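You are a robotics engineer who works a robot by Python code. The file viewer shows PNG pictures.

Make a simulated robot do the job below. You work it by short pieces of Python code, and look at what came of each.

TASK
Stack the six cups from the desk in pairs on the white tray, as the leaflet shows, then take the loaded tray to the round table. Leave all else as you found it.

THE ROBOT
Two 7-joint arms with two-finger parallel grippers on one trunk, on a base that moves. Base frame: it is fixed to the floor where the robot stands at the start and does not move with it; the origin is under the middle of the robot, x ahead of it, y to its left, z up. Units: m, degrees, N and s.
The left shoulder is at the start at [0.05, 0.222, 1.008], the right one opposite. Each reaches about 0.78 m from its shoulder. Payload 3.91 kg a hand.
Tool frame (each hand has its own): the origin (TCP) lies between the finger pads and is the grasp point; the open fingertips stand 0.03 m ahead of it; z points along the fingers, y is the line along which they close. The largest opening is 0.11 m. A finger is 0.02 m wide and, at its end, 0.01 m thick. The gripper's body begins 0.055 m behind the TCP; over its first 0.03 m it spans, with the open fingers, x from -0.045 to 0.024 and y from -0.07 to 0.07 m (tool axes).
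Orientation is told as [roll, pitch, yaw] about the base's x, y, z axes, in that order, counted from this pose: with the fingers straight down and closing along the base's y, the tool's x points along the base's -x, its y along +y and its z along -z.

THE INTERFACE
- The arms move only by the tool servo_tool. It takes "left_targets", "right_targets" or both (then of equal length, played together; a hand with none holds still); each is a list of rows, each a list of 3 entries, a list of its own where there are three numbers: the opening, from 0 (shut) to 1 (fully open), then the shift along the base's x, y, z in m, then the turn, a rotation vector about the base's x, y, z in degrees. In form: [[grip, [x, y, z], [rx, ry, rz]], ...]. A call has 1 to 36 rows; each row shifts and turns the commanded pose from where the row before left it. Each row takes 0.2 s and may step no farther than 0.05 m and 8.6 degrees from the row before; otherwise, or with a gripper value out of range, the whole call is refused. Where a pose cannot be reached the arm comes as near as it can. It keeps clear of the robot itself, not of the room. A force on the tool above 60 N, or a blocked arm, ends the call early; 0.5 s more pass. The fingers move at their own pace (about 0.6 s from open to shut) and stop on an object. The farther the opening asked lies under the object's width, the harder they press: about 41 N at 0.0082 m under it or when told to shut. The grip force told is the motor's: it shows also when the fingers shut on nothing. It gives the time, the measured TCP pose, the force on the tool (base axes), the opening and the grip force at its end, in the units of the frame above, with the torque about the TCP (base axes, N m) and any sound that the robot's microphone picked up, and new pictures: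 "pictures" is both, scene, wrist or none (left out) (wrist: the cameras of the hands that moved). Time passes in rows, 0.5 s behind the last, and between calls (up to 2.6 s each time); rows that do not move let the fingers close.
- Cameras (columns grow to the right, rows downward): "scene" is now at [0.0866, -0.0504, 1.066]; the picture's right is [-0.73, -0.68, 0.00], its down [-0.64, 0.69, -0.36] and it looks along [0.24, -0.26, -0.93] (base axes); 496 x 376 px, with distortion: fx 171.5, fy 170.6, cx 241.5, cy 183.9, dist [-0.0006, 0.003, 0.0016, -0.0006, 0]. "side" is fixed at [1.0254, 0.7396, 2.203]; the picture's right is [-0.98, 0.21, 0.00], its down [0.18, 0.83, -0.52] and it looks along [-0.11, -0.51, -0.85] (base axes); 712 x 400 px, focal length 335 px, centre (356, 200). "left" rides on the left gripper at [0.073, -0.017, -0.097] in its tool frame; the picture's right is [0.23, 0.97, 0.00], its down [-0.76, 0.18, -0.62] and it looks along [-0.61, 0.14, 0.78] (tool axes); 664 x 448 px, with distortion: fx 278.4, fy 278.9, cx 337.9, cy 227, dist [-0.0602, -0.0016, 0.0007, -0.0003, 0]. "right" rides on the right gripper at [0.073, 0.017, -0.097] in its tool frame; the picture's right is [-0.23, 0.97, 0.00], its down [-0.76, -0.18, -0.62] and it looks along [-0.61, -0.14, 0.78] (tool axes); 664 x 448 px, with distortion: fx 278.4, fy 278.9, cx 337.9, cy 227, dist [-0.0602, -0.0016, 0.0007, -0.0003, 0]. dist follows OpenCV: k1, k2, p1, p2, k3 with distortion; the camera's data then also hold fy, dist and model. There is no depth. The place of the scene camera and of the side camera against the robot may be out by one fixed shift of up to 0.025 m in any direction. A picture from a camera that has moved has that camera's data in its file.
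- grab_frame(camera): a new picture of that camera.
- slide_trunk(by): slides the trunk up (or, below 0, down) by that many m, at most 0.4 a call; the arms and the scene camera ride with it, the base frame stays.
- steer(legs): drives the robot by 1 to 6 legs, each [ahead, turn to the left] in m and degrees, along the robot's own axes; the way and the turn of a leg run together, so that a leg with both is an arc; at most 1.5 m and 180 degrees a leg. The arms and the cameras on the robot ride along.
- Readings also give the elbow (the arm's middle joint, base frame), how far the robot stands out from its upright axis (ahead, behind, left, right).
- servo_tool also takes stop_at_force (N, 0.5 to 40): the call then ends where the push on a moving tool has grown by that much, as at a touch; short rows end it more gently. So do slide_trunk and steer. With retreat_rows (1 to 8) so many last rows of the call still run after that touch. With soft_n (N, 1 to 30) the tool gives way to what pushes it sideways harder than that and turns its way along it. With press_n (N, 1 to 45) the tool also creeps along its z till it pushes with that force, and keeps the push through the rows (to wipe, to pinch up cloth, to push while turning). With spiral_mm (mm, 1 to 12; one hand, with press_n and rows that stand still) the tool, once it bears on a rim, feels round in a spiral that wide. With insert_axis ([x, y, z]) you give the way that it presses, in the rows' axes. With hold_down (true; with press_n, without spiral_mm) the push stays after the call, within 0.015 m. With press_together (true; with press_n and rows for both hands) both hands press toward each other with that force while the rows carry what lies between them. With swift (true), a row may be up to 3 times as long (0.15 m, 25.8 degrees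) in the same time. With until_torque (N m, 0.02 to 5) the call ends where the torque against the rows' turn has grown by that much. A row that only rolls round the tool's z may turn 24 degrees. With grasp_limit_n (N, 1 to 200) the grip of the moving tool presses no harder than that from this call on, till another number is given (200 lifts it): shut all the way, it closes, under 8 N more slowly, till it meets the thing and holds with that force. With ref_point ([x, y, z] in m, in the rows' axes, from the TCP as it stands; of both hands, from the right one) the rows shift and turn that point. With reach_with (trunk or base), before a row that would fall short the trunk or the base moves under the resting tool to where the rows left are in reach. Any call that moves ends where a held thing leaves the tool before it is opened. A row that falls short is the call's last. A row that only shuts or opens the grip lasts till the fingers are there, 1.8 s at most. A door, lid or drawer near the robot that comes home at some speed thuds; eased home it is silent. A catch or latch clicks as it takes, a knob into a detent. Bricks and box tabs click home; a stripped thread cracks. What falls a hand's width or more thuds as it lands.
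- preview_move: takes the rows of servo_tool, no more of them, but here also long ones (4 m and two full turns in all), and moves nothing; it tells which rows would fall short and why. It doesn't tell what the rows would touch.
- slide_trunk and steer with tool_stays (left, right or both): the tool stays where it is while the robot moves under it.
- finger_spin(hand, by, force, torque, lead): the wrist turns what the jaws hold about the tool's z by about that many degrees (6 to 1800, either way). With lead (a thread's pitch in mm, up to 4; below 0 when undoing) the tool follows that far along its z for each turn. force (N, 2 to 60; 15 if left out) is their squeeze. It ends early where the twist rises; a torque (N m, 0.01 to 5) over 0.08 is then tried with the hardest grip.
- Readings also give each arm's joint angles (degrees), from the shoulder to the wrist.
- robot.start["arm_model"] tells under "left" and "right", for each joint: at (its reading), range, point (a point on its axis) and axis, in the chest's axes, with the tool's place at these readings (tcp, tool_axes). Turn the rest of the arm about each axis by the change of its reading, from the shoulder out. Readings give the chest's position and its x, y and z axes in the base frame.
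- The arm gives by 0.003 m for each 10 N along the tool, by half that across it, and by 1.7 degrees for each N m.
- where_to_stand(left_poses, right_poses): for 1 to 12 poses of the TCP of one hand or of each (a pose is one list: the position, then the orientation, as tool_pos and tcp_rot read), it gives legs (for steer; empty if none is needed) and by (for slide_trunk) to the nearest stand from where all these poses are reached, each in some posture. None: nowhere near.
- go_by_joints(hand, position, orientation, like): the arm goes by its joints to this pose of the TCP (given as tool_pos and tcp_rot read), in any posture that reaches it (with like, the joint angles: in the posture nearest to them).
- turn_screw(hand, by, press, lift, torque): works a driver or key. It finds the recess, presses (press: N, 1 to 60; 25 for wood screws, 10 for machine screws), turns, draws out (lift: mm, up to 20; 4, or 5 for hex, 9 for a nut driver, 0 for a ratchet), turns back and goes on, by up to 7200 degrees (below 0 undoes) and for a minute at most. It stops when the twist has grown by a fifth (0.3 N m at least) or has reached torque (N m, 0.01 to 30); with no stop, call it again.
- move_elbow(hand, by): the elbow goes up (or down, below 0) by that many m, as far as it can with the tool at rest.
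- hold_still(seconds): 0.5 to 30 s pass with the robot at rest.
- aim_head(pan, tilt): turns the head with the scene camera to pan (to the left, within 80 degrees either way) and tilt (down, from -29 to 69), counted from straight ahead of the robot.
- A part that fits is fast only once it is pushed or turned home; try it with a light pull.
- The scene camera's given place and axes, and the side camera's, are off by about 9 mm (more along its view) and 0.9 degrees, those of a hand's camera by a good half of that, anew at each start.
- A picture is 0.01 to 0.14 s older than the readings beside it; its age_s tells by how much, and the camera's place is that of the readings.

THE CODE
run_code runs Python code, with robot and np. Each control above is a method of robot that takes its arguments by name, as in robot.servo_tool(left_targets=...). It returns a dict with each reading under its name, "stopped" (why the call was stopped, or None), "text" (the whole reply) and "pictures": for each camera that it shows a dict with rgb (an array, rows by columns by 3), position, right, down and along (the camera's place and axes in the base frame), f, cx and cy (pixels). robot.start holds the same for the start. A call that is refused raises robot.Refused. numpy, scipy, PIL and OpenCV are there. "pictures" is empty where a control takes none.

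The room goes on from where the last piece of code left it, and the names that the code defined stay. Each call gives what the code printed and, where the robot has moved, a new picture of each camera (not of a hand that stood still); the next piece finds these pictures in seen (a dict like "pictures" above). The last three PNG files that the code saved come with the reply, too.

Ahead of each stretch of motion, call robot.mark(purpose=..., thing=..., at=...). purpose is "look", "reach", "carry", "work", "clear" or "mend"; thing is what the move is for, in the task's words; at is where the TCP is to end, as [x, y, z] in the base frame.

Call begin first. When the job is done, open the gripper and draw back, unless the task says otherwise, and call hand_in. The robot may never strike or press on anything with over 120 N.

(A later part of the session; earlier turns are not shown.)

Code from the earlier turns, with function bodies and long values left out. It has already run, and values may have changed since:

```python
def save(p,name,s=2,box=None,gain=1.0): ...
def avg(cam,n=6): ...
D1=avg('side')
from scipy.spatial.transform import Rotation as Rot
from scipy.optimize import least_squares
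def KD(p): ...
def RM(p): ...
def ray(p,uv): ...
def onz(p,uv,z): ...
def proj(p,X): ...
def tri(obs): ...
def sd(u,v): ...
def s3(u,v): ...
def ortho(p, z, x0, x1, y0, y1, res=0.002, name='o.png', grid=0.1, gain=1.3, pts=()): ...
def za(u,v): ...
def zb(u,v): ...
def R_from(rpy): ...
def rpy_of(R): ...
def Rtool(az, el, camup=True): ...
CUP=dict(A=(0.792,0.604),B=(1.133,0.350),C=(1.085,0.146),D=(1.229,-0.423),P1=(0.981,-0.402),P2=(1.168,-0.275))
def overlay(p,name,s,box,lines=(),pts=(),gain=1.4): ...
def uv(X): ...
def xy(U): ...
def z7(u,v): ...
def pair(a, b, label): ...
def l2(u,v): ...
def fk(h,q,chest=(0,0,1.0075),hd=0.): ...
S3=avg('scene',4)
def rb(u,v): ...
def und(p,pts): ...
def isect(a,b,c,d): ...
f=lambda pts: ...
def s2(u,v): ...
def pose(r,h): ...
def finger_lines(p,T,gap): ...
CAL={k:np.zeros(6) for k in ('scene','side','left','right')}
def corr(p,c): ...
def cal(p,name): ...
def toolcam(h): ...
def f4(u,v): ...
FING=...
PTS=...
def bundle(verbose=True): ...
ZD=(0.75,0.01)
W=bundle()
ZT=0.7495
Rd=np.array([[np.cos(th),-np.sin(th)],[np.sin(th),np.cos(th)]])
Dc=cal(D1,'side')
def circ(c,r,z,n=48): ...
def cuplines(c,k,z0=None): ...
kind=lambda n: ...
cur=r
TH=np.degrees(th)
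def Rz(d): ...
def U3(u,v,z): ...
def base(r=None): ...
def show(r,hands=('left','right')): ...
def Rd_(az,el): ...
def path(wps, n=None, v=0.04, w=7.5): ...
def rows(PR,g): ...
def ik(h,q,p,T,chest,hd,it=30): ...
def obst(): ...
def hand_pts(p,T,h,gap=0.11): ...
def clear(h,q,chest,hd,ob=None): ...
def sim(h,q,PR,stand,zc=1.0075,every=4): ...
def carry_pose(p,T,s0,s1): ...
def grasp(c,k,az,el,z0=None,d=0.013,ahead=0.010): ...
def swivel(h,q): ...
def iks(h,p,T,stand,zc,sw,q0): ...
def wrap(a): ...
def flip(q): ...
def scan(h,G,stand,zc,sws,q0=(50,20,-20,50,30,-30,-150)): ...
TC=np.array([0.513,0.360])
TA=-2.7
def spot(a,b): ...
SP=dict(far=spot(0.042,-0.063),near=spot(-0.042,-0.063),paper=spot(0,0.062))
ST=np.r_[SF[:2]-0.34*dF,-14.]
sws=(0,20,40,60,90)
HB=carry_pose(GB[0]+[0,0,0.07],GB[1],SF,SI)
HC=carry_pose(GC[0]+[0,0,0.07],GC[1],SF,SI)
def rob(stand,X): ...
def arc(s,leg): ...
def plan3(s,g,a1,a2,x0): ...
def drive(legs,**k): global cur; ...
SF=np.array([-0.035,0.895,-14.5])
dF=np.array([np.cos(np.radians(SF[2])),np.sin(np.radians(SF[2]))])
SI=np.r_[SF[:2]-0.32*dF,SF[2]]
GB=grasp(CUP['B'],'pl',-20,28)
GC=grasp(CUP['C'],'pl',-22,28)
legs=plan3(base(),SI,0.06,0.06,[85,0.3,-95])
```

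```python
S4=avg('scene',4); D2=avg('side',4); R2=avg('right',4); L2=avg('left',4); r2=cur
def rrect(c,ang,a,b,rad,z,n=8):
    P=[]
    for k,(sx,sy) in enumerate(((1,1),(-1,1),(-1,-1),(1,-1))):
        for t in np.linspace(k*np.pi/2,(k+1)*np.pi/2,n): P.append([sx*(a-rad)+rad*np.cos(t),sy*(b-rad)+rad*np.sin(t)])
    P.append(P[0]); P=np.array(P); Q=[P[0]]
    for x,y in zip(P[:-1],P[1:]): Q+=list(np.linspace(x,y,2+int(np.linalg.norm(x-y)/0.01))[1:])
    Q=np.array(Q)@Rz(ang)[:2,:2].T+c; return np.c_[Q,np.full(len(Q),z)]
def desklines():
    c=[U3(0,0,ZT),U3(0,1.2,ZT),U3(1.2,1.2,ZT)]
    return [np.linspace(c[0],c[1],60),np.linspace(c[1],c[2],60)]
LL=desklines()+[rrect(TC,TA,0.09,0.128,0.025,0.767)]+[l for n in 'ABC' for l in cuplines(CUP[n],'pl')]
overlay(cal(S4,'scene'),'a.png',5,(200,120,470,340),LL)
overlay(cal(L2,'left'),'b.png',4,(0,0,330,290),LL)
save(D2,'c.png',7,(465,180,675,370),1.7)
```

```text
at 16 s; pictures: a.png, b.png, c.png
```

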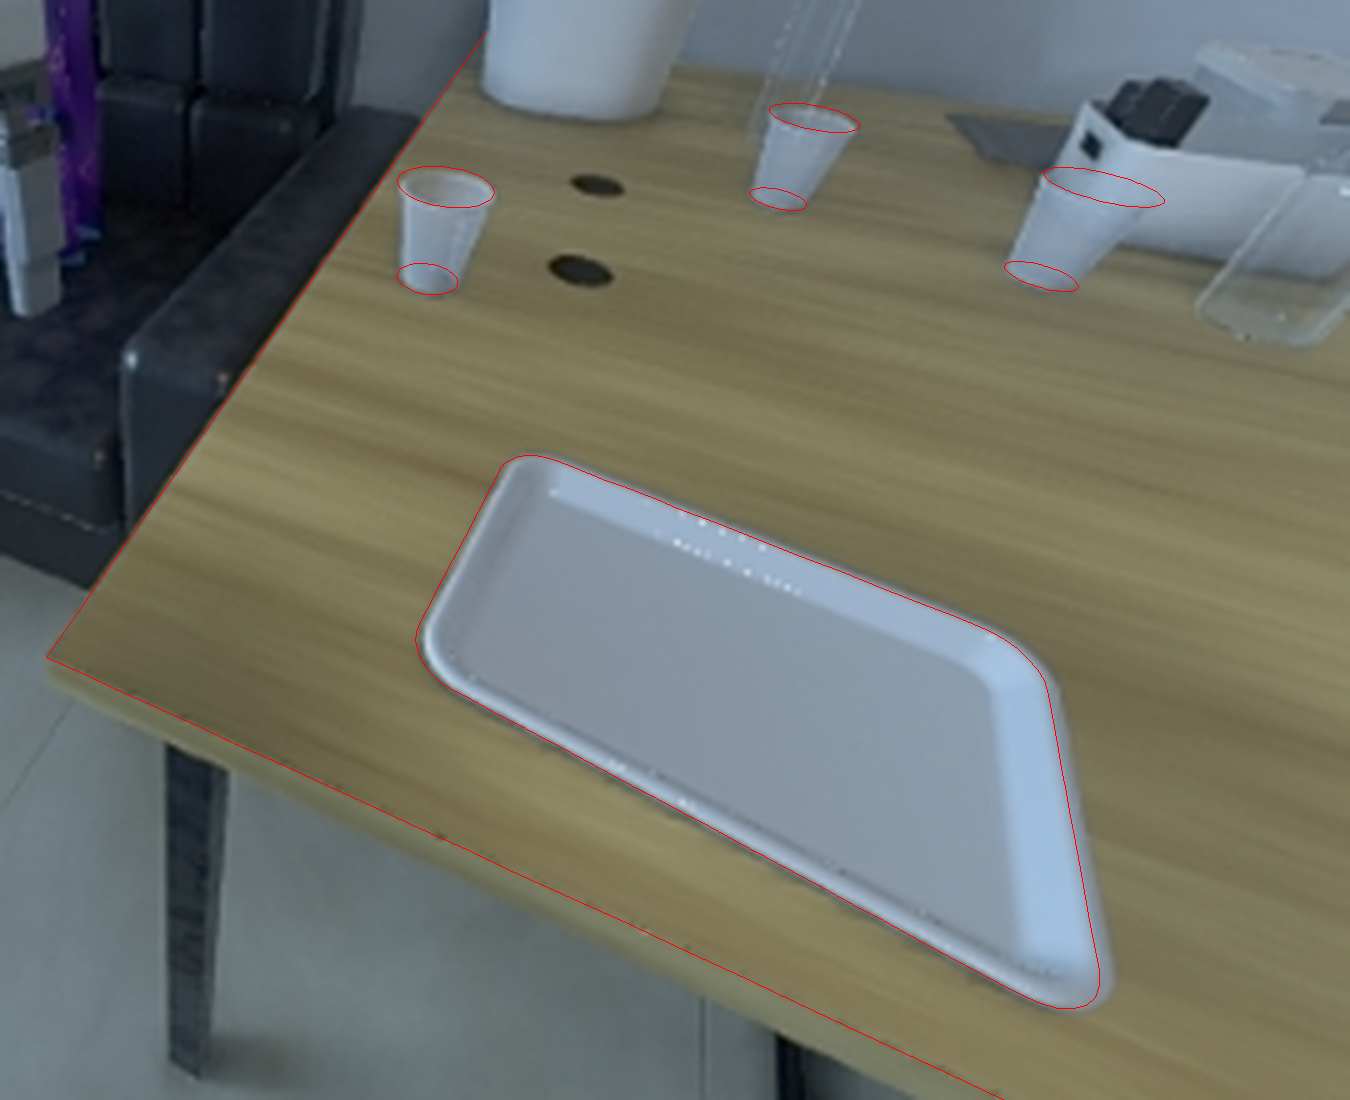

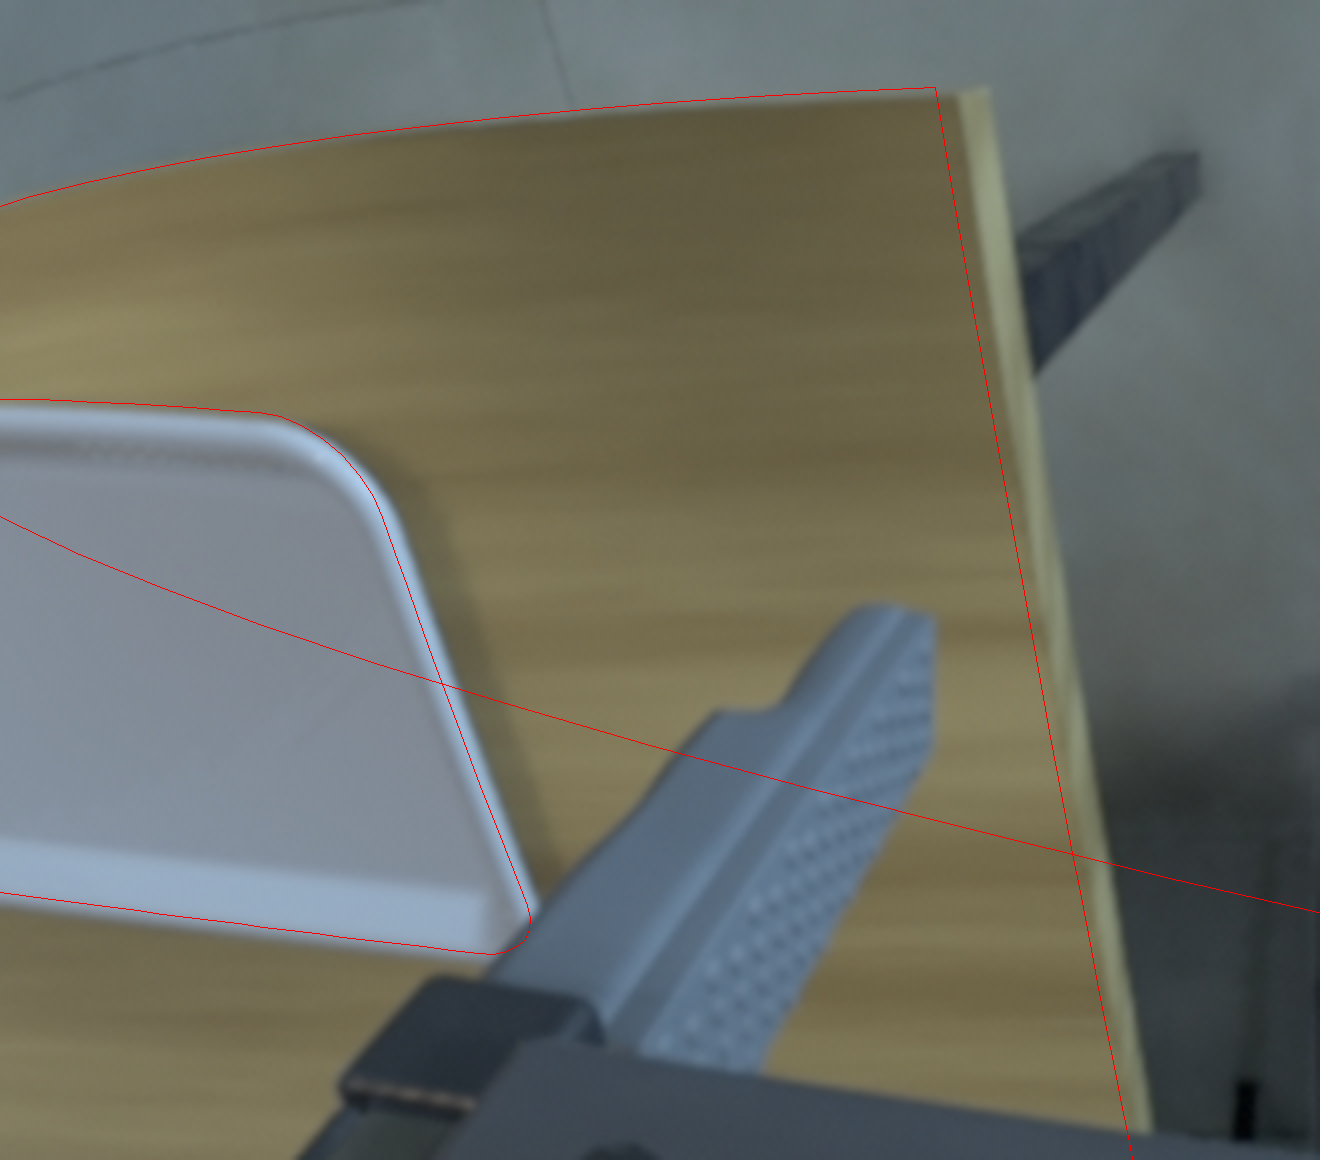

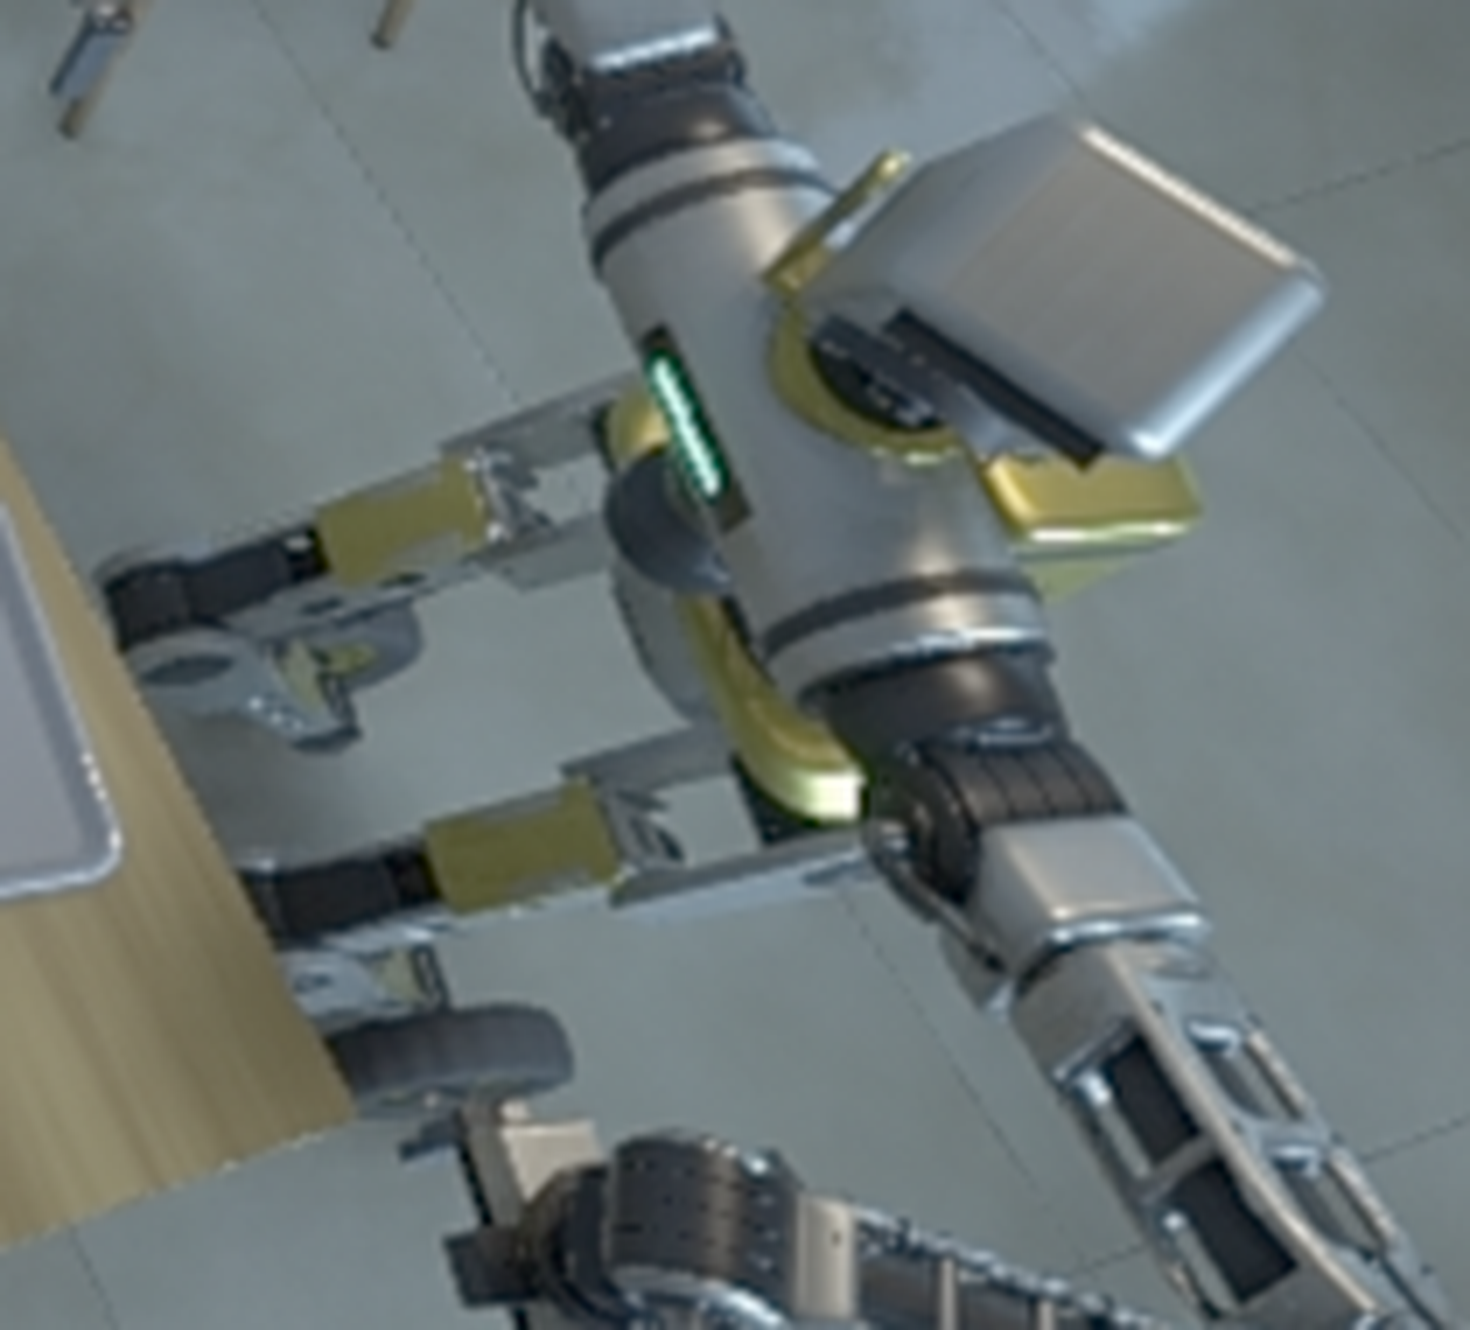

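```python
def inrobot(p,r):
    x,y,hd=r['robot x, y, heading']; R=Rz(-hd); q=dict(p)
    q['position']=R@(p['position']-np.array([x,y,0]))
    for k in ('right','down','along'): q[k]=R@p[k]
    return q
V1=inrobot(Dc,robot.start); V2=inrobot(cal(D2,'side'),r2)
def zz(u,v,box,s): return ((u+.5)/s-.5+box[0],(v+.5)/s-.5+box[1])
for n,a,b in [('R knee face',(272,1100),(188,668)),('L hip face',(862,1140),(852,872)),('yellow corner',(815,1075),(828,797)),('bracket',(602,835),(607,515)),('cover1',(495,1183),(427,825)),('cover2',(625,1115),(583,783)),('cover3',(527,1243),(445,910)),('L wheel hub',(535,1462),(445,1103)),('thigh plate',(665,1205),(612,902)),('pack',(1082,740),(1197,518)),('R wheel hub',(412,1105),(345,658)),('led',(690,780),(712,490)),('R knee front',(190,1030),(103,590))]:
    print(n,tri([(V1,z7(*a)),(V2,zz(*b,(465,180),7))]))
print('L wheel rear',onz(V2,[zz(573,1050,(465,180),7),zz(500,1092,(465,180),7)],0.11))
print('legL',uv(onz(cal(L2,'left'),[zz(*a,(0,0),4) for a in [(1165,152),(1200,153),(1200,195)]],0)),uv(onz(cal(S4,'scene'),[zz(*a,(200,120),5) for a in [(170,1062),(198,1079),(210,1055)]],0)))
```

```text
R knee face (array([ 0.1472, -0.0907,  0.3736]), [0.0027, 0.0027])
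L hip face (array([-0.1025,  0.1697,  0.6819]), [0.0026, 0.0026])
yellow corner (array([-0.0706,  0.1319,  0.7258]), [0.0034, 0.0034])
bracket (array([ 0.093 , -0.0059,  0.8798]), [0.0029, 0.0029])
cover1 (array([0.0657, 0.0769, 0.5033]), [0.0009, 0.0009])
cover2 (array([-0.0035,  0.0793,  0.595 ]), [0.0002, 0.0002])
cover3 (array([0.0878, 0.1436, 0.5389]), [0.0028, 0.0028])
L wheel hub (array([-0.0277,  0.2207,  0.1978]), [0.0038, 0.0038])
thigh plate (array([0.0122, 0.1609, 0.6073]), [0.0023, 0.0023])
pack (array([-0.1167,  0.077 ,  1.0331]), [0.001, 0.001])
R wheel hub (array([-0.0861, -0.1534,  0.1628]), [0.003, 0.003])
led (array([0.0849, 0.0174, 0.9701]), [0.0006, 0.0006])
R knee front (array([ 0.2307, -0.1312,  0.4575]), [0.0023, 0.0023])
L wheel rear [[-0.1956  0.1784  0.11  ]
 [-0.1229  0.2057  0.11  ]]
legL [[0.0578 1.1346]
 [0.0588 1.1624]
 [0.0885 1.1601]] [[0.0572 1.1664]
 [0.0573 1.1348]
 [0.0796 1.1318]]
at 16 s; pictures: none, as the robot has not moved
```

```python
SI=base(); 
HB=carry_pose(GB[0]+[0,0,0.065],GB[1],SF,SI); HC=carry_pose(GC[0]+[0,0,0.065],GC[1],SF,SI)
chest=np.array(cur['chest position']); hd=cur['robot x, y, heading'][2]
def deskclear(h,q,chest,hd):
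    a,B,P,A=fk(h,q,chest,hd)
    arm=np.vstack([np.linspace(P[1],P[3],12),np.linspace(P[3],P[5],12),np.linspace(P[5],a-0.11*B[:,2],4)]); hp=hand_pts(a,B,h)
    def d(X):
        U=uv(X); e=np.c_[np.maximum(0,np.maximum(-U[:,0],U[:,0]-1.2)),np.maximum(0,np.maximum(-U[:,1],U[:,1]-1.2)),np.maximum(0,np.maximum(X[:,2]-0.75,0.725-X[:,2]))]
        return np.linalg.norm(e,axis=1).min()
    return min(d(arm)-0.055,d(hp))
def jcheck(h,q0,q1,chest,hd):
    Q=[q0+(q1-q0)*t for t in np.linspace(0,1,17)]
    X=np.array([fk(h,q,chest,hd)[0] for q in Q]); d=X[-1]-X[0]; L=np.linalg.norm(d); d/=L
    t=np.clip((X-X[0])@d,0,L); dev=np.linalg.norm(X-X[0]-np.outer(t,d),axis=1).max()
    return dict(dev=dev,sink=min(X[0,2],X[-1,2])-X[:,2].min(),leaf=min(clear(h,q,chest,hd)['leaflet'] for q in Q),desk=min(deskclear(h,q,chest,hd) for q in Q),len=np.linalg.norm(np.diff(X,axis=0),axis=1).sum())
CAND={}
for h,Hh in (('left',HB),('right',HC)):
  for back,up,side,el in ((0.1,0.1,0,20),(0.15,0.1,0,15),(0.2,0.1,0.05,15),(0.25,0.1,0.05,10),(0.25,0.05,0.0,10),(0.2,0.05,0.0,0),(0.3,0.05,0.05,10)):
    s=1 if h=='left' else -1
    G=(Hh[0]+np.r_[Rz(hd)[:2,:2]@[-back,s*side],up],Rd_(-20 if h=='left' else -12,el))
    q1,e=iks(h,*G,SI,chest[2],25,np.array((50,20,-20,50,30,-30,-150.)))
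    c=jcheck(h,np.array(cur[h+'_joint angles']),q1,chest,hd); CAND[h,back,up,side,el]=(G,q1)
    print(h,back,up,side,el,q1.round(),{k:round(float(x),3) for k,x in c.items()},'rest',np.linalg.norm(G[0]-Hh[0]).round(2))
```

```text
left 0.1 0.1 0 20 [  57.   10.  -23.   88.   11.  -70. -161.] {'dev': 0.165, 'sink': 0.089, 'leaf': 0.343, 'desk': 0.045, 'len': 0.59} rest 0.14
left 0.15 0.1 0 15 [  48.   12.  -23.  104.    7.  -72. -158.] {'dev': 0.152, 'sink': 0.094, 'leaf': 0.354, 'desk': 0.023, 'len': 0.543} rest 0.18
left 0.2 0.1 0.05 15 [  41.   19.  -16.  118.   13.  -77. -160.] {'dev': 0.121, 'sink': 0.078, 'leaf': 0.415, 'desk': 0.02, 'len': 0.438} rest 0.23
left 0.25 0.1 0.05 10 [  33.   21.  -14.  130.   10.  -77. -158.] {'dev': 0.118, 'sink': 0.086, 'leaf': 0.432, 'desk': 0.03, 'len': 0.409} rest 0.27
left 0.25 0.05 0.0 10 [  27.   17.  -24.  128.   -3.  -71. -153.] {'dev': 0.149, 'sink': 0.133, 'leaf': 0.378, 'desk': 0.004, 'len': 0.486} rest 0.25
left 0.2 0.05 0.0 0 [  28.   16.  -24.  117.  -10.  -51. -149.] {'dev': 0.164, 'sink': 0.129, 'leaf': 0.361, 'desk': 0.002, 'len': 0.525} rest 0.21
left 0.3 0.05 0.05 10 [  17.   22.  -13.  141.    5.  -72. -157.] {'dev': 0.125, 'sink': 0.117, 'leaf': 0.443, 'desk': 0.016, 'len': 0.393} rest 0.31
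right 0.1 0.1 0 20 [  58.    0.  -30.   87.   -5.  -76. -150.] {'dev': 0.259, 'sink': 0.02, 'leaf': 0.013, 'desk': 0.092, 'len': 0.761} rest 0.14
right 0.15 0.1 0 15 [  50.    2.  -31.  102.  -10.  -79. -149.] {'dev': 0.213, 'sink': 0.014, 'leaf': 0.06, 'desk': 0.086, 'len': 0.63} rest 0.18
right 0.2 0.1 0.05 15 [  44.    9.  -27.  118.   -6.  -86. -152.] {'dev': 0.174, 'sink': 0.001, 'leaf': 0.109, 'desk': 0.1, 'len': 0.515} rest 0.23
right 0.25 0.1 0.05 10 [  37.   10.  -29.  130.  -12.  -87. -151.] {'dev': 0.134, 'sink': 0.0, 'leaf': 0.149, 'desk': 0.116, 'len': 0.41} rest 0.27
right 0.25 0.05 0.0 10 [  32.    7.  -39.  125.  -23.  -82. -144.] {'dev': 0.14, 'sink': 0.005, 'leaf': 0.116, 'desk': 0.103, 'len': 0.434} rest 0.25
right 0.2 0.05 0.0 0 [  32.    8.  -38.  114.  -30.  -63. -137.] {'dev': 0.151, 'sink': 0.014, 'leaf': 0.092, 'desk': 0.076, 'len': 0.463} rest 0.21
right 0.3 0.05 0.05 10 [  24.   14.  -34.  139.  -20.  -85. -147.] {'dev': 0.098, 'sink': 0.0, 'leaf': 0.167, 'desk': 0.123, 'len': 0.326} rest 0.31
at 16 s; pictures: none, as the robot has not moved
```

```python
h='left'
for back,up,side,el,sw in ((0,0,0,28,70),(0.05,0.05,0,28,70),(0.05,0.08,0,28,50),(0.1,0.1,0,28,60),(0.1,0.12,0.03,28,45),(0.12,0.08,0.03,28,70),(0.08,0.08,0.02,28,85)):
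    G=(HB[0]+np.r_[Rz(hd)[:2,:2]@[-back,side],up],Rd_(-20,el))
    q1,e=iks(h,*G,SI,chest[2],sw,np.array((50,20,-20,50,30,-30,-150.)))
    c=jcheck(h,np.array(cur[h+'_joint angles']),q1,chest,hd); CAND[h,back,up,side,el,sw]=(G,q1)
    print(h,back,up,side,el,sw,q1.round(),{k:round(float(x),3) for k,x in c.items()},'rest',np.linalg.norm(G[0]-HB[0]).round(2))
h='right'
for back,up,side,el,sw in ((0.2,0.08,0.03,28,25),(0.22,0.08,0.03,20,25),(0.24,0.07,0.04,20,25)):
    G=(HC[0]+np.r_[Rz(hd)[:2,:2]@[-back,-side],up],Rd_(-15,el))
    q1,e=iks(h,*G,SI,chest[2],sw,np.array((50,20,-20,50,30,-30,-150.)))
    c=jcheck(h,np.array(cur[h+'_joint angles']),q1,chest,hd); CAND[h,back,up,side,el,sw]=(G,q1)
    print(h,back,up,side,el,sw,q1.round(),{k:round(float(x),3) for k,x in c.items()},'rest',np.linalg.norm(G[0]-HC[0]).round(2))
```

```text
left 0 0 0 28 70 [  80.   14.  -70.   45.   40.  -39. -145.] {'dev': 0.211, 'sink': 0.129, 'leaf': 0.344, 'desk': 0.0, 'len': 0.723} rest 0.0
left 0.05 0.05 0 28 70 [  80.   24.  -68.   69.   37.  -53. -137.] {'dev': 0.177, 'sink': 0.125, 'leaf': 0.341, 'desk': 0.005, 'len': 0.639} rest 0.07
left 0.05 0.08 0 28 50 [  74.   18.  -47.   68.   29.  -61. -150.] {'dev': 0.18, 'sink': 0.104, 'leaf': 0.339, 'desk': 0.028, 'len': 0.644} rest 0.09
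left 0.1 0.1 0 28 60 [  77.   27.  -55.   84.   34.  -68. -140.] {'dev': 0.154, 'sink': 0.089, 'leaf': 0.343, 'desk': 0.048, 'len': 0.58} rest 0.14
left 0.1 0.12 0.03 28 45 [  71.   24.  -39.   84.   30.  -74. -152.] {'dev': 0.148, 'sink': 0.069, 'leaf': 0.373, 'desk': 0.072, 'len': 0.556} rest 0.16
left 0.12 0.08 0.03 28 70 [  79.   37.  -64.   92.   38.  -63. -133.] {'dev': 0.138, 'sink': 0.087, 'leaf': 0.375, 'desk': 0.052, 'len': 0.524} rest 0.15
left 0.08 0.08 0.02 28 85 [  92.   33.  -83.   79.   46.  -52. -128.] {'dev': 0.152, 'sink': 0.104, 'leaf': 0.36, 'desk': 0.03, 'len': 0.577} rest 0.11
right 0.2 0.08 0.03 28 25 [  50.    4.  -29.  111.   -4.  -99. -150.] {'dev': 0.21, 'sink': 0.005, 'leaf': 0.075, 'desk': 0.089, 'len': 0.637} rest 0.22
right 0.22 0.08 0.03 20 25 [  44.    6.  -31.  119.  -11.  -94. -149.] {'dev': 0.176, 'sink': 0.003, 'leaf': 0.102, 'desk': 0.096, 'len': 0.532} rest 0.24
right 0.24 0.07 0.04 20 25 [  40.    8.  -31.  124.  -11.  -96. -149.] {'dev': 0.16, 'sink': 0.001, 'leaf': 0.115, 'desk': 0.105, 'len': 0.491} rest 0.25
at 16 s; pictures: none, as the robot has not moved
```

```python
a=pose(cur,'left'); b=HB
axis=np.array([np.sin(np.radians(hd)),-np.cos(np.radians(hd)),0])
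mid=((a[0]+b[0])/2+[0,0,0.03], Rot.from_rotvec(np.radians(30)*axis).as_matrix()@Rz(-93)@a[1])
PRL=path([a,mid,b]); rl=rows(PRL,1.0); print(len(rl))
print(robot.preview_move(left_targets=rl)['text'])
a=pose(cur,'right'); b=HC
for sg in (1,-1):
    mid=((a[0]+b[0])/2+[0,0,0.03], Rot.from_rotvec(np.radians(30)*axis).as_matrix()@Rz(sg*90-4)@a[1])
    print(sg,robot.preview_move(right_targets=rows(path([a,mid,b]),1.0))['text'])
```

```text
28
left hand would fall short: row 21, 22, 23, 24, 25, 26, 27, 28 (row 21: joint 1, 2 at its end (1 is at the shoulder); short by 0.02 m and 7.0 degrees; another posture of the arm reaches the last pose; with reach_with the robot looks for a place from which the rows are in reach)
1 right hand would fall short: row 7, 8, 9, 10, 11, 12, 13, 14, 15, 16, 17, 18, 19, 20, 21, 22, 23, 24, 25, 26, 27 (row 7: joint 1, 7 at its end (1 is at the shoulder); short by 0.006 m and 2.0 degrees; another posture of the arm reaches the last pose; with reach_with the robot looks for a place from which the rows are in reach)
-1 right hand would fall short: row 18, 19, 20, 21, 22, 23, 24, 25, 26, 27, 28 (row 18: joint 1, 2 at its end (1 is at the shoulder); short by 0.014 m and 5.0 degrees; another posture of the arm reaches the last pose; with reach_with the robot looks for a place from which the rows are in reach)
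at 16 s; pictures: scene, side
```

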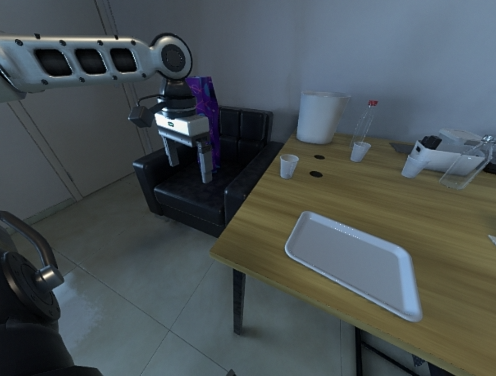

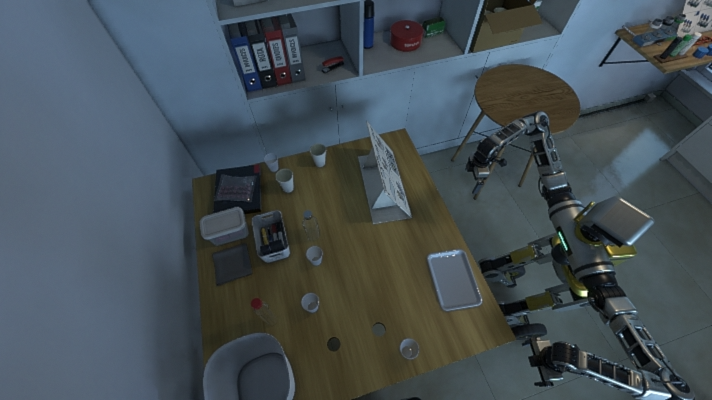

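```python
def byjoints(h,G,q):
    global cur
    cur=robot.go_by_joints(hand=h,position=[float(x) for x in G[0]],orientation=[float(x) for x in rpy_of(G[1])],like=[float(x) for x in q]); show(cur,(h,)); return cur
GL=(HB[0]+np.r_[Rz(hd)[:2,:2]@[-0.12,0.04],0.15],Rd_(-20,28)); qL,e=iks('left',*GL,SI,chest[2],42,np.array((50,20,-20,50,30,-30,-150.)))
GR=(HC[0]+np.r_[Rz(hd)[:2,:2]@[-0.24,-0.03],0.07],Rd_(-15,18)); qR,e=iks('right',*GR,SI,chest[2],18,np.array((50,20,-20,50,30,-30,-150.)))
print(jcheck('left',np.array(cur['left_joint angles']),qL,chest,hd),jcheck('right',np.array(cur['right_joint angles']),qR,chest,hd))
sim('left',qL,path([GL,HB]),SI); sim('right',qR,path([GR,HC]),SI)
robot.mark(purpose="reach",thing="plastic cup (left hand)",at=GB[0].round(3).tolist())
byjoints('left',GL,qL)
robot.mark(purpose="reach",thing="plastic cup (right hand)",at=GC[0].round(3).tolist())
byjoints('right',GR,qR)
```

```text
{'dev': np.float64(0.13733275993118516), 'sink': np.float64(0.05293472412758282), 'leaf': np.float64(0.38898811919543363), 'desk': np.float64(0.09354756461661977), 'len': np.float64(0.5307373526033821)} {'dev': np.float64(0.1571422954711845), 'sink': np.float64(0.004806816002019598), 'leaf': np.float64(0.10825059950716812), 'desk': np.float64(0.10384373597826793), 'len': np.float64(0.47986497455793503)}
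   0 [  72.   24.  -34.   88.   31.  -80. -154.] err 0.000 elb [0.04 1.23 0.94] {'leaflet': 0.39, 'bottle': 0.532, 'cab': 1.252}
   4 [  68.   16.  -39.   68.   24.  -62. -155.] err 0.000 elb [0.04 1.19 0.92] {'leaflet': 0.358, 'bottle': 0.445, 'cab': 1.213}
   7 [  71.    8.  -41.   45.   21.  -46. -157.] err 0.000 elb [0.04 1.15 0.92] {'leaflet': 0.344, 'bottle': 0.396, 'cab': 1.187}
  min {'leaflet': 0.344, 'bottle': 0.396, 'cab': 1.187}
   0 [  36.    1.  -29.  124.  -17.  -92. -154.] err 0.000 elb [-0.16  0.71  0.78] {'leaflet': 0.195, 'bottle': 0.528, 'cab': 0.982}
   4 [  45.   -2.  -27.   97.  -16.  -79. -151.] err 0.000 elb [-0.12  0.72  0.81] {'leaflet': 0.136, 'bottle': 0.428, 'cab': 0.992}
   8 [  65.  -10.  -24.   47.  -16.  -57. -143.] err 0.000 elb [-0.07  0.75  0.9 ] {'leaflet': 0.14, 'bottle': 0.311, 'cab': 0.989}
   9 [  69.  -11.  -23.   39.  -16.  -54. -141.] err 0.000 elb [-0.06  0.75  0.92] {'leaflet': 0.14, 'bottle': 0.3, 'cab': 0.988}
  min {'leaflet': 0.128, 'bottle': 0.3, 'cab': 0.982}
t 21.0 stopped None base(desk) [ -0.3444   0.9795 -12.7646] chest z 1.0074 out [0.689, 0.293, 0.462, 0.524]
  left xyz [0.6984 0.4829 1.0431] uv [0.3277 1.0072] az,el [-19.8  28.2] ytilt -0.2 gap 0.1099 grip 0.1 F [-0.1, 0.7, 0.7]
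     q [118.2, 38.3, -107.9, 86.8, 63.5, -47.4, -122.5] elbow uvz [0.003  1.3001 1.1179]
t 25.7 stopped None base(desk) [ -0.3444   0.9795 -12.7646] chest z 1.0077 out [0.689, 0.293, 0.462, 0.435]
  right xyz [0.5298 0.2274 0.964 ] uv [0.1355 0.7689] az,el [-15.   18.1] ytilt -0.1 gap 0.1101 grip 0.1 F [0.8, 0.8, -0.3]
     q [94.1, 35.3, -91.2, 122.7, 21.5, -89.0, -89.3] elbow uvz [-0.1357  0.5422  1.0251]
at 26 s; pictures: scene, right, left, side
```

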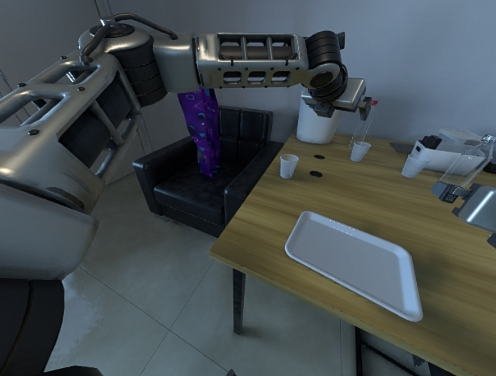

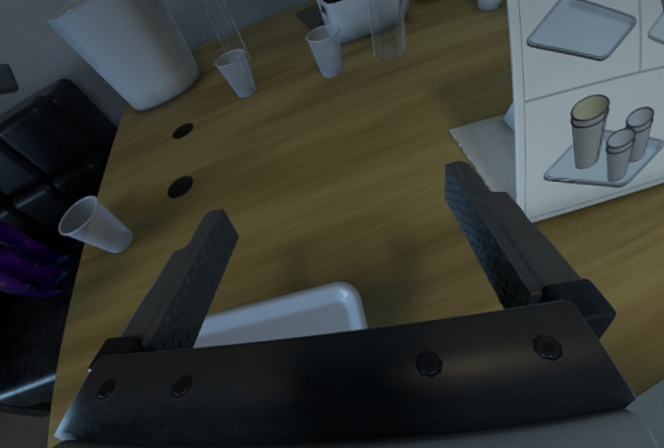

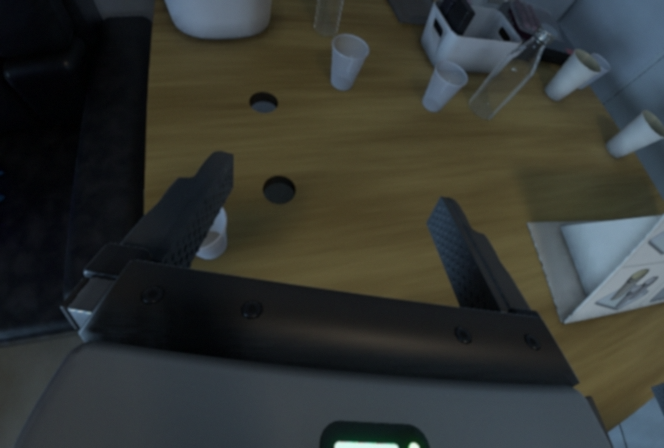

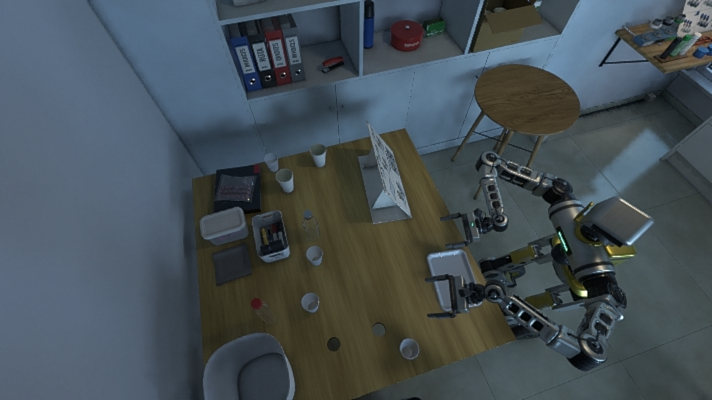

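```python
R3=avg('right',4); L3=avg('left',4); r3=cur
print(swivel('left',cur['left_joint angles']),swivel('right',cur['right_joint angles']))
LL=[l for n in CUP for l in cuplines(CUP[n],kind(n))]+[circ(W['h1'],0.0275,ZT),circ(W['h2'],0.0275,ZT)]
overlay(cal(L3,'left'),'a.png',3.2,(190,0,664,340),LL,pts=[W['lBL']])
overlay(cal(R3,'right'),'b.png',3,(40,0,560,340),LL+[rrect(TC,TA,0.09,0.128,0.025,0.767)],pts=[W['lBL']])
sim('left',cur['left_joint angles'],path([pose(cur,'left'),HB]),SI); q=sim('right',cur['right_joint angles'],path([pose(cur,'right'),HC]),SI)
print(swivel('right',q)); sim('right',q,path([(GC[0]+[0,0,0.065],GC[1]),GC]),SF)
```

```text
104.87945866296594 92.31189155765901
   0 [ 118.   38. -108.   87.   63.  -48. -122.] err 0.000 elb [0.01 1.3  1.12] {'leaflet': 0.389, 'bottle': 0.531, 'cab': 1.251}
   4 [ 105.   26. -110.   68.   56.  -37. -118.] err 0.000 elb [0.04 1.24 1.07] {'leaflet': 0.358, 'bottle': 0.445, 'cab': 1.212}
   7 [  95.   14. -111.   45.   60.  -28. -124.] err 0.000 elb [0.05 1.17 1.03] {'leaflet': 0.344, 'bottle': 0.396, 'cab': 1.187}
  min {'leaflet': 0.344, 'bottle': 0.396, 'cab': 1.187}
   0 [ 94.  36. -91. 123.  22. -90. -89.] err 0.000 elb [-0.13  0.54  1.03] {'leaflet': 0.196, 'bottle': 0.528, 'cab': 0.813}
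   4 [ 91.  27. -92.  97.  24. -75. -94.] err 0.000 elb [-0.1   0.58  1.01] {'leaflet': 0.136, 'bottle': 0.428, 'cab': 0.849}
   8 [  88.    5.  -92.   47.   33.  -53. -109.] err 0.000 elb [-0.06  0.68  1.  ] {'leaflet': 0.14, 'bottle': 0.311, 'cab': 0.951}
   9 [  88.    1.  -91.   39.   35.  -50. -112.] err 0.000 elb [-0.05  0.7   0.99] {'leaflet': 0.14, 'bottle': 0.3, 'cab': 0.97}
  min {'leaflet': 0.128, 'bottle': 0.3, 'cab': 0.813}
90.34237850718569
   0 [  88.    1.  -91.   39.   35.  -50. -112.] err 0.000 elb [0.25 0.61 0.99] {'leaflet': 0.031, 'bottle': 0.026, 'cab': 0.877}
   4 [  82.   -1.  -94.   33.   29.  -44. -107.] err 0.000 elb [0.25 0.62 0.96] {'leaflet': 0.034, 'bottle': 0.025, 'cab': 0.881}
  min {'leaflet': 0.031, 'bottle': 0.025, 'cab': 0.877}
at 26 s; pictures: a.png, b.png
```

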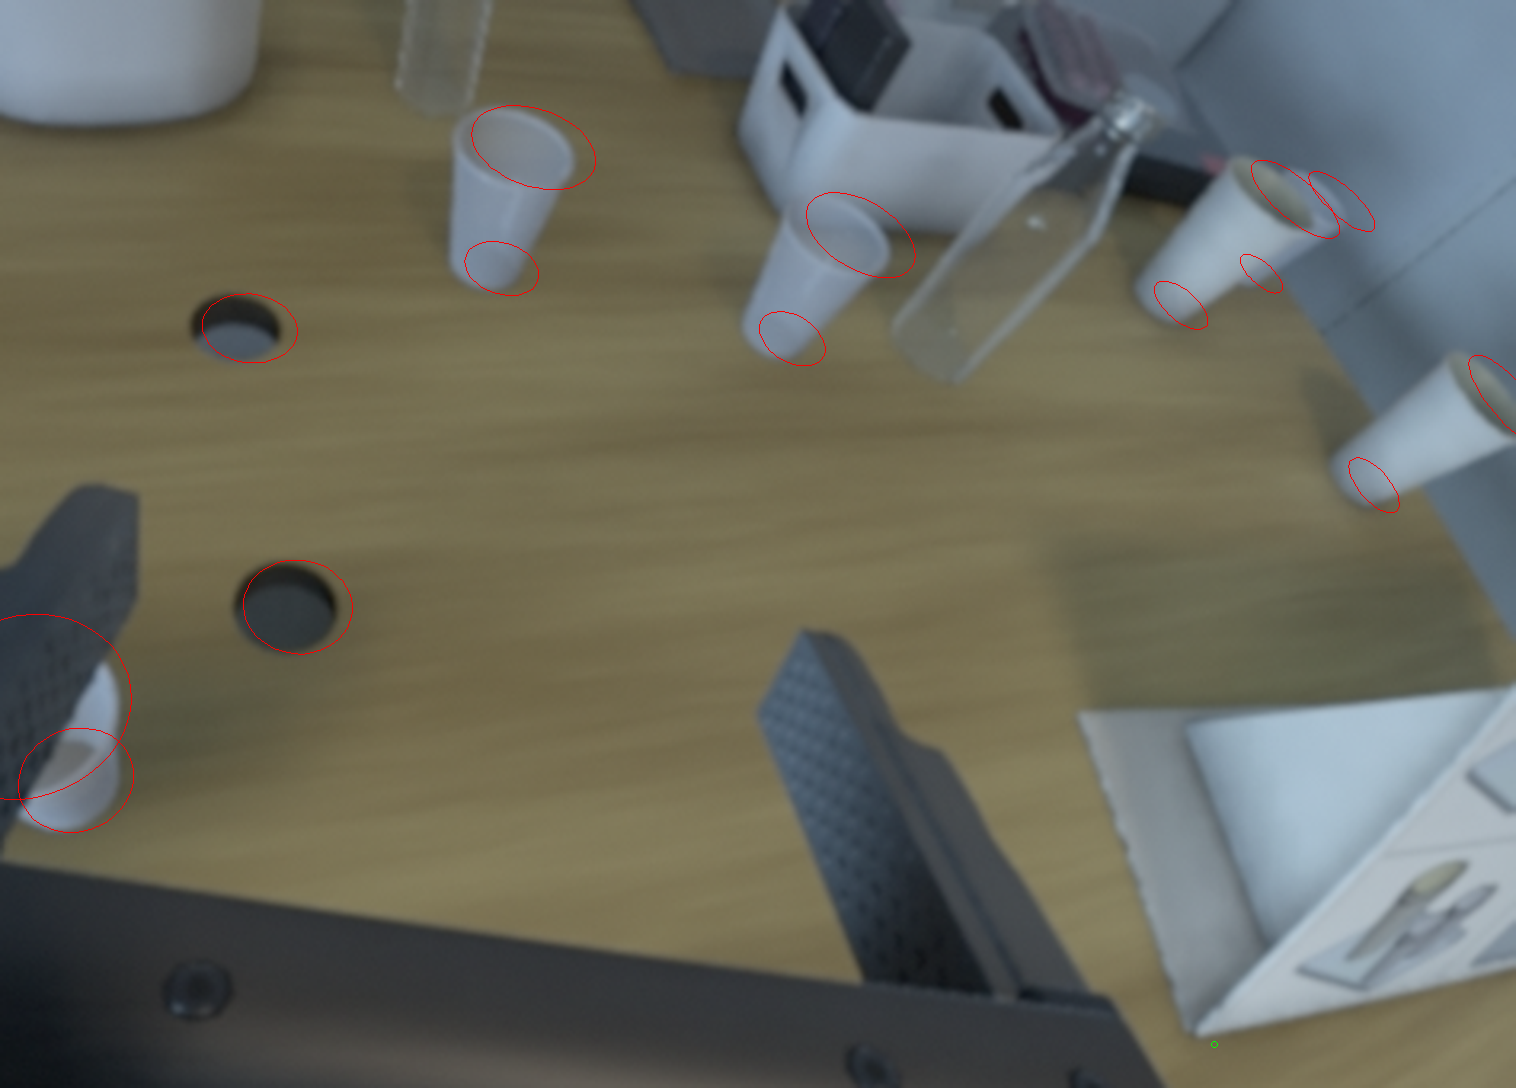

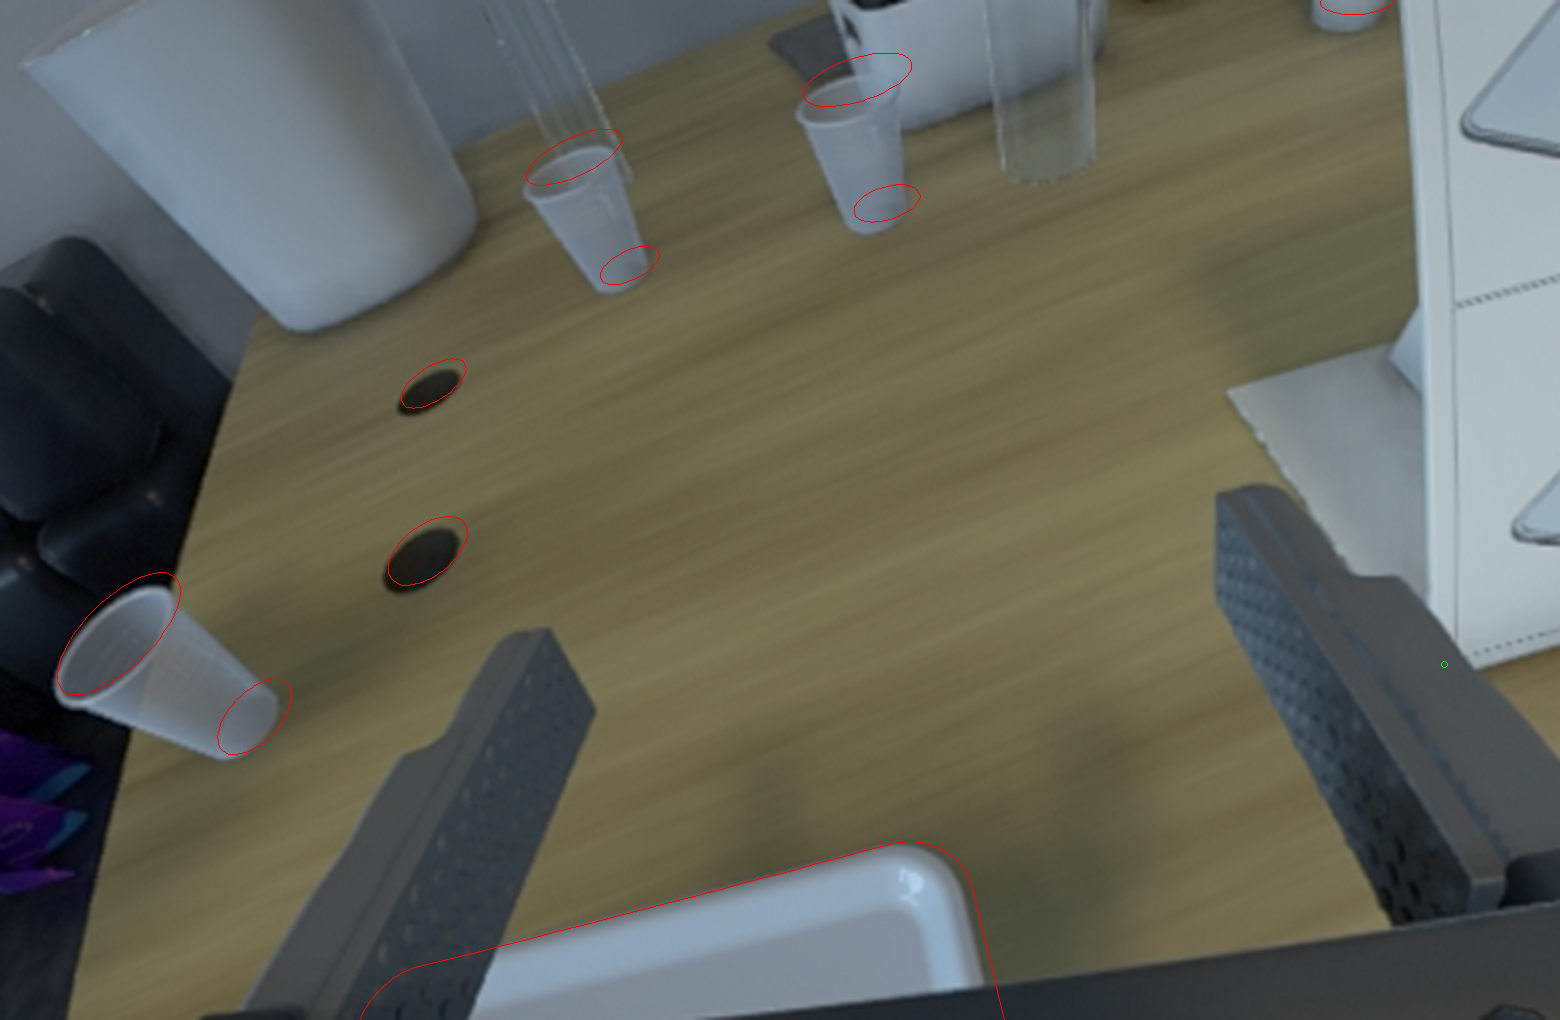

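```python
l3=lambda u,v:zz(u,v,(190,0),3.2); r3_=lambda u,v:zz(u,v,(40,0),3); s4=lambda u,v:zz(u,v,(200,120),5); c10=lambda u,v:zz(u,v,(225,115),10)
PTS['h1'][1].extend([('left',L3,l3(285,608)),('right',R3,r3_(422,560)),('scene',S4,s4(580,271))])
PTS['h2'][1].extend([('left',L3,l3(235,326)),('right',R3,r3_(429,392)),('scene',S4,s4(597,185))])
PTS['cL'][1].extend([('scene',S4,s4(47,657)),('left',L2,zz(958,95,(0,0),4))])
PTS['cR'][1].append(('right',R2,(79,257)))
PTS['lBL'][1].append(('left',L3,l3(1197,1034)))
PTS['lbase']=('free',[('side',D1,sd(773,457)),('left',L3,l3(1078,712)),('right',R3,r3_(1227,392))])
PTS['A']=('free',[('side',D1,zb(1194,1139)),('right',R3,r3_(115,647)),('scene',S4,s4(446,187)),('scene',S3,c10(152,219))])
PTS['B']=('free',[('side',D1,zb(202,665)),('right',R3,r3_(571,173)),('left',L3,l3(514,148)),('scene',S4,s4(813,119)),('scene',S3,c10(879,164))])
PTS['C']=('free',[('side',D1,zb(245,182)),('right',R3,r3_(848,100)),('left',L3,l3(840,234))])
PTS['P2']=('free',[('side',D1,za(345,403)),('left',L3,l3(1274,195))])
def bundle(verbose=True):
    names=list(PTS); cams=list(CAL); X0=[]; pics=[]
    for n in names:
        k,ob=PTS[n]
        X0.append(tri([(p,a) for c,p,a in ob])[0] if (len(ob)>1 and k=='free') else onz(ob[0][1],ob[0][2],0.75 if k!='floor' else 0))
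        for c,p,a in ob:
            if c!='side' and not any(p is x for x in pics): pics.append(p)
    idx=lambda p:[i for i,x in enumerate(pics) if x is p][0]
    n0=27+3*len(names)
    def res(x,lab=False):
        C={c:x[6*i:6*i+6] for i,c in enumerate(cams)}; zd,pw,tz=x[24:27]; X=x[27:n0].reshape(-1,3); N=x[n0:].reshape(-1,6); r=[];L=[]
        for c in cams:
            sr,st_=(0.012,0.009) if c in('scene','side') else (0.007,0.005)
            r+=list(C[c][:3]/sr)+list(C[c][3:]/st_)
        r+=list((N/np.r_[[0.002]*3,[0.001]*3]).ravel())
        r+=[(pw-0.0095)/0.0005,(tz-0.03)/0.001,(zd-ZD[0])/ZD[1]]
        for h,(sx,sy),a in FING:
            e=proj(corr(toolcam(h),C[h]),[sx*pw,sy*0.055,tz])-a; r+=list(e/0.8); L.append((h,e))
        cache={}
        for n,Xi in zip(names,X):
            k,ob=PTS[n]
            if k=='desk': r.append((Xi[2]-zd)/0.0005)
            if k=='floor': r.append(Xi[2]/0.002)
            for c,p,a in ob:
                if id(p) not in cache: cache[id(p)]=corr(p,C[c]+(N[idx(p)] if c!='side' else 0))
                e=proj(cache[id(p)],Xi)-a; r+=list(e/(0.5 if c in('scene','side') else 0.8)); L.append((n+' '+c,e))
        return L if lab else np.array(r)
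    s=least_squares(res,np.r_[np.concatenate([CAL[c] for c in cams]),0.75,0.0095,0.03,np.ravel(X0),np.zeros(6*len(pics))],loss='soft_l1',x_scale=0.01,max_nfev=25)
    for i,c in enumerate(cams): CAL[c]=s.x[6*i:6*i+6]; print(c,np.degrees(CAL[c][:3]),CAL[c][3:])
    print('zd,pw,tz',s.x[24:27],'cost',s.cost)
    out=dict(zip(names,s.x[27:n0].reshape(-1,3)))
    if verbose:
        for n in names: print(n,out[n])
        print([(l,np.round(e,1).tolist()) for l,e in res(s.x,True) if np.abs(e).max()>1.0])
        print('nuisance',np.abs(s.x[n0:].reshape(-1,6)).max(0))
    return out
W2=bundle()
```

```text
scene [ 0.1294  0.6573 -0.8551] [-0.0076 -0.0052  0.006 ]
side [ 0.2771 -0.5827 -0.2271] [0.0059 0.0145 0.01  ]
left [-0.1504 -0.1666  0.058 ] [ 0.0003 -0.0013 -0.0021]
right [ 0.0195 -0.1327 -0.1573] [ 0.0034 -0.0086  0.0089]
zd,pw,tz [0.7461 0.0093 0.0297] cost 30.319256220193335
cR [ 0.4691 -0.5506  0.7461]
cL [0.3548 0.6487 0.746 ]
h1 [0.8848 0.4978 0.7461]
h2 [1.0755 0.5165 0.7461]
cFR [ 1.6717 -0.4379  0.7461]
lBL [0.6053 0.0288 0.7506]
lBR [ 0.5888 -0.3918  0.7515]
lTR [ 0.7382 -0.3944  1.0115]
lTL [0.7548 0.0236 1.0124]
legL [ 0.421   0.5954 -0.0001]
stL [0.5072 0.0621 0.0271]
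stR [ 0.4984 -0.3584  0.0446]
lbase [0.7982 0.0231 0.746 ]
A [0.7979 0.6041 0.8309]
B [1.1384 0.3539 0.8302]
C [1.0923 0.1517 0.8299]
P2 [ 1.1792 -0.2733  0.857 ]
[('lTL side', [0.4, 2.7])]
nuisance [0.0022 0.0017 0.0014 0.0005 0.0011 0.0011]
at 26 s; pictures: none, as the robot has not moved
```

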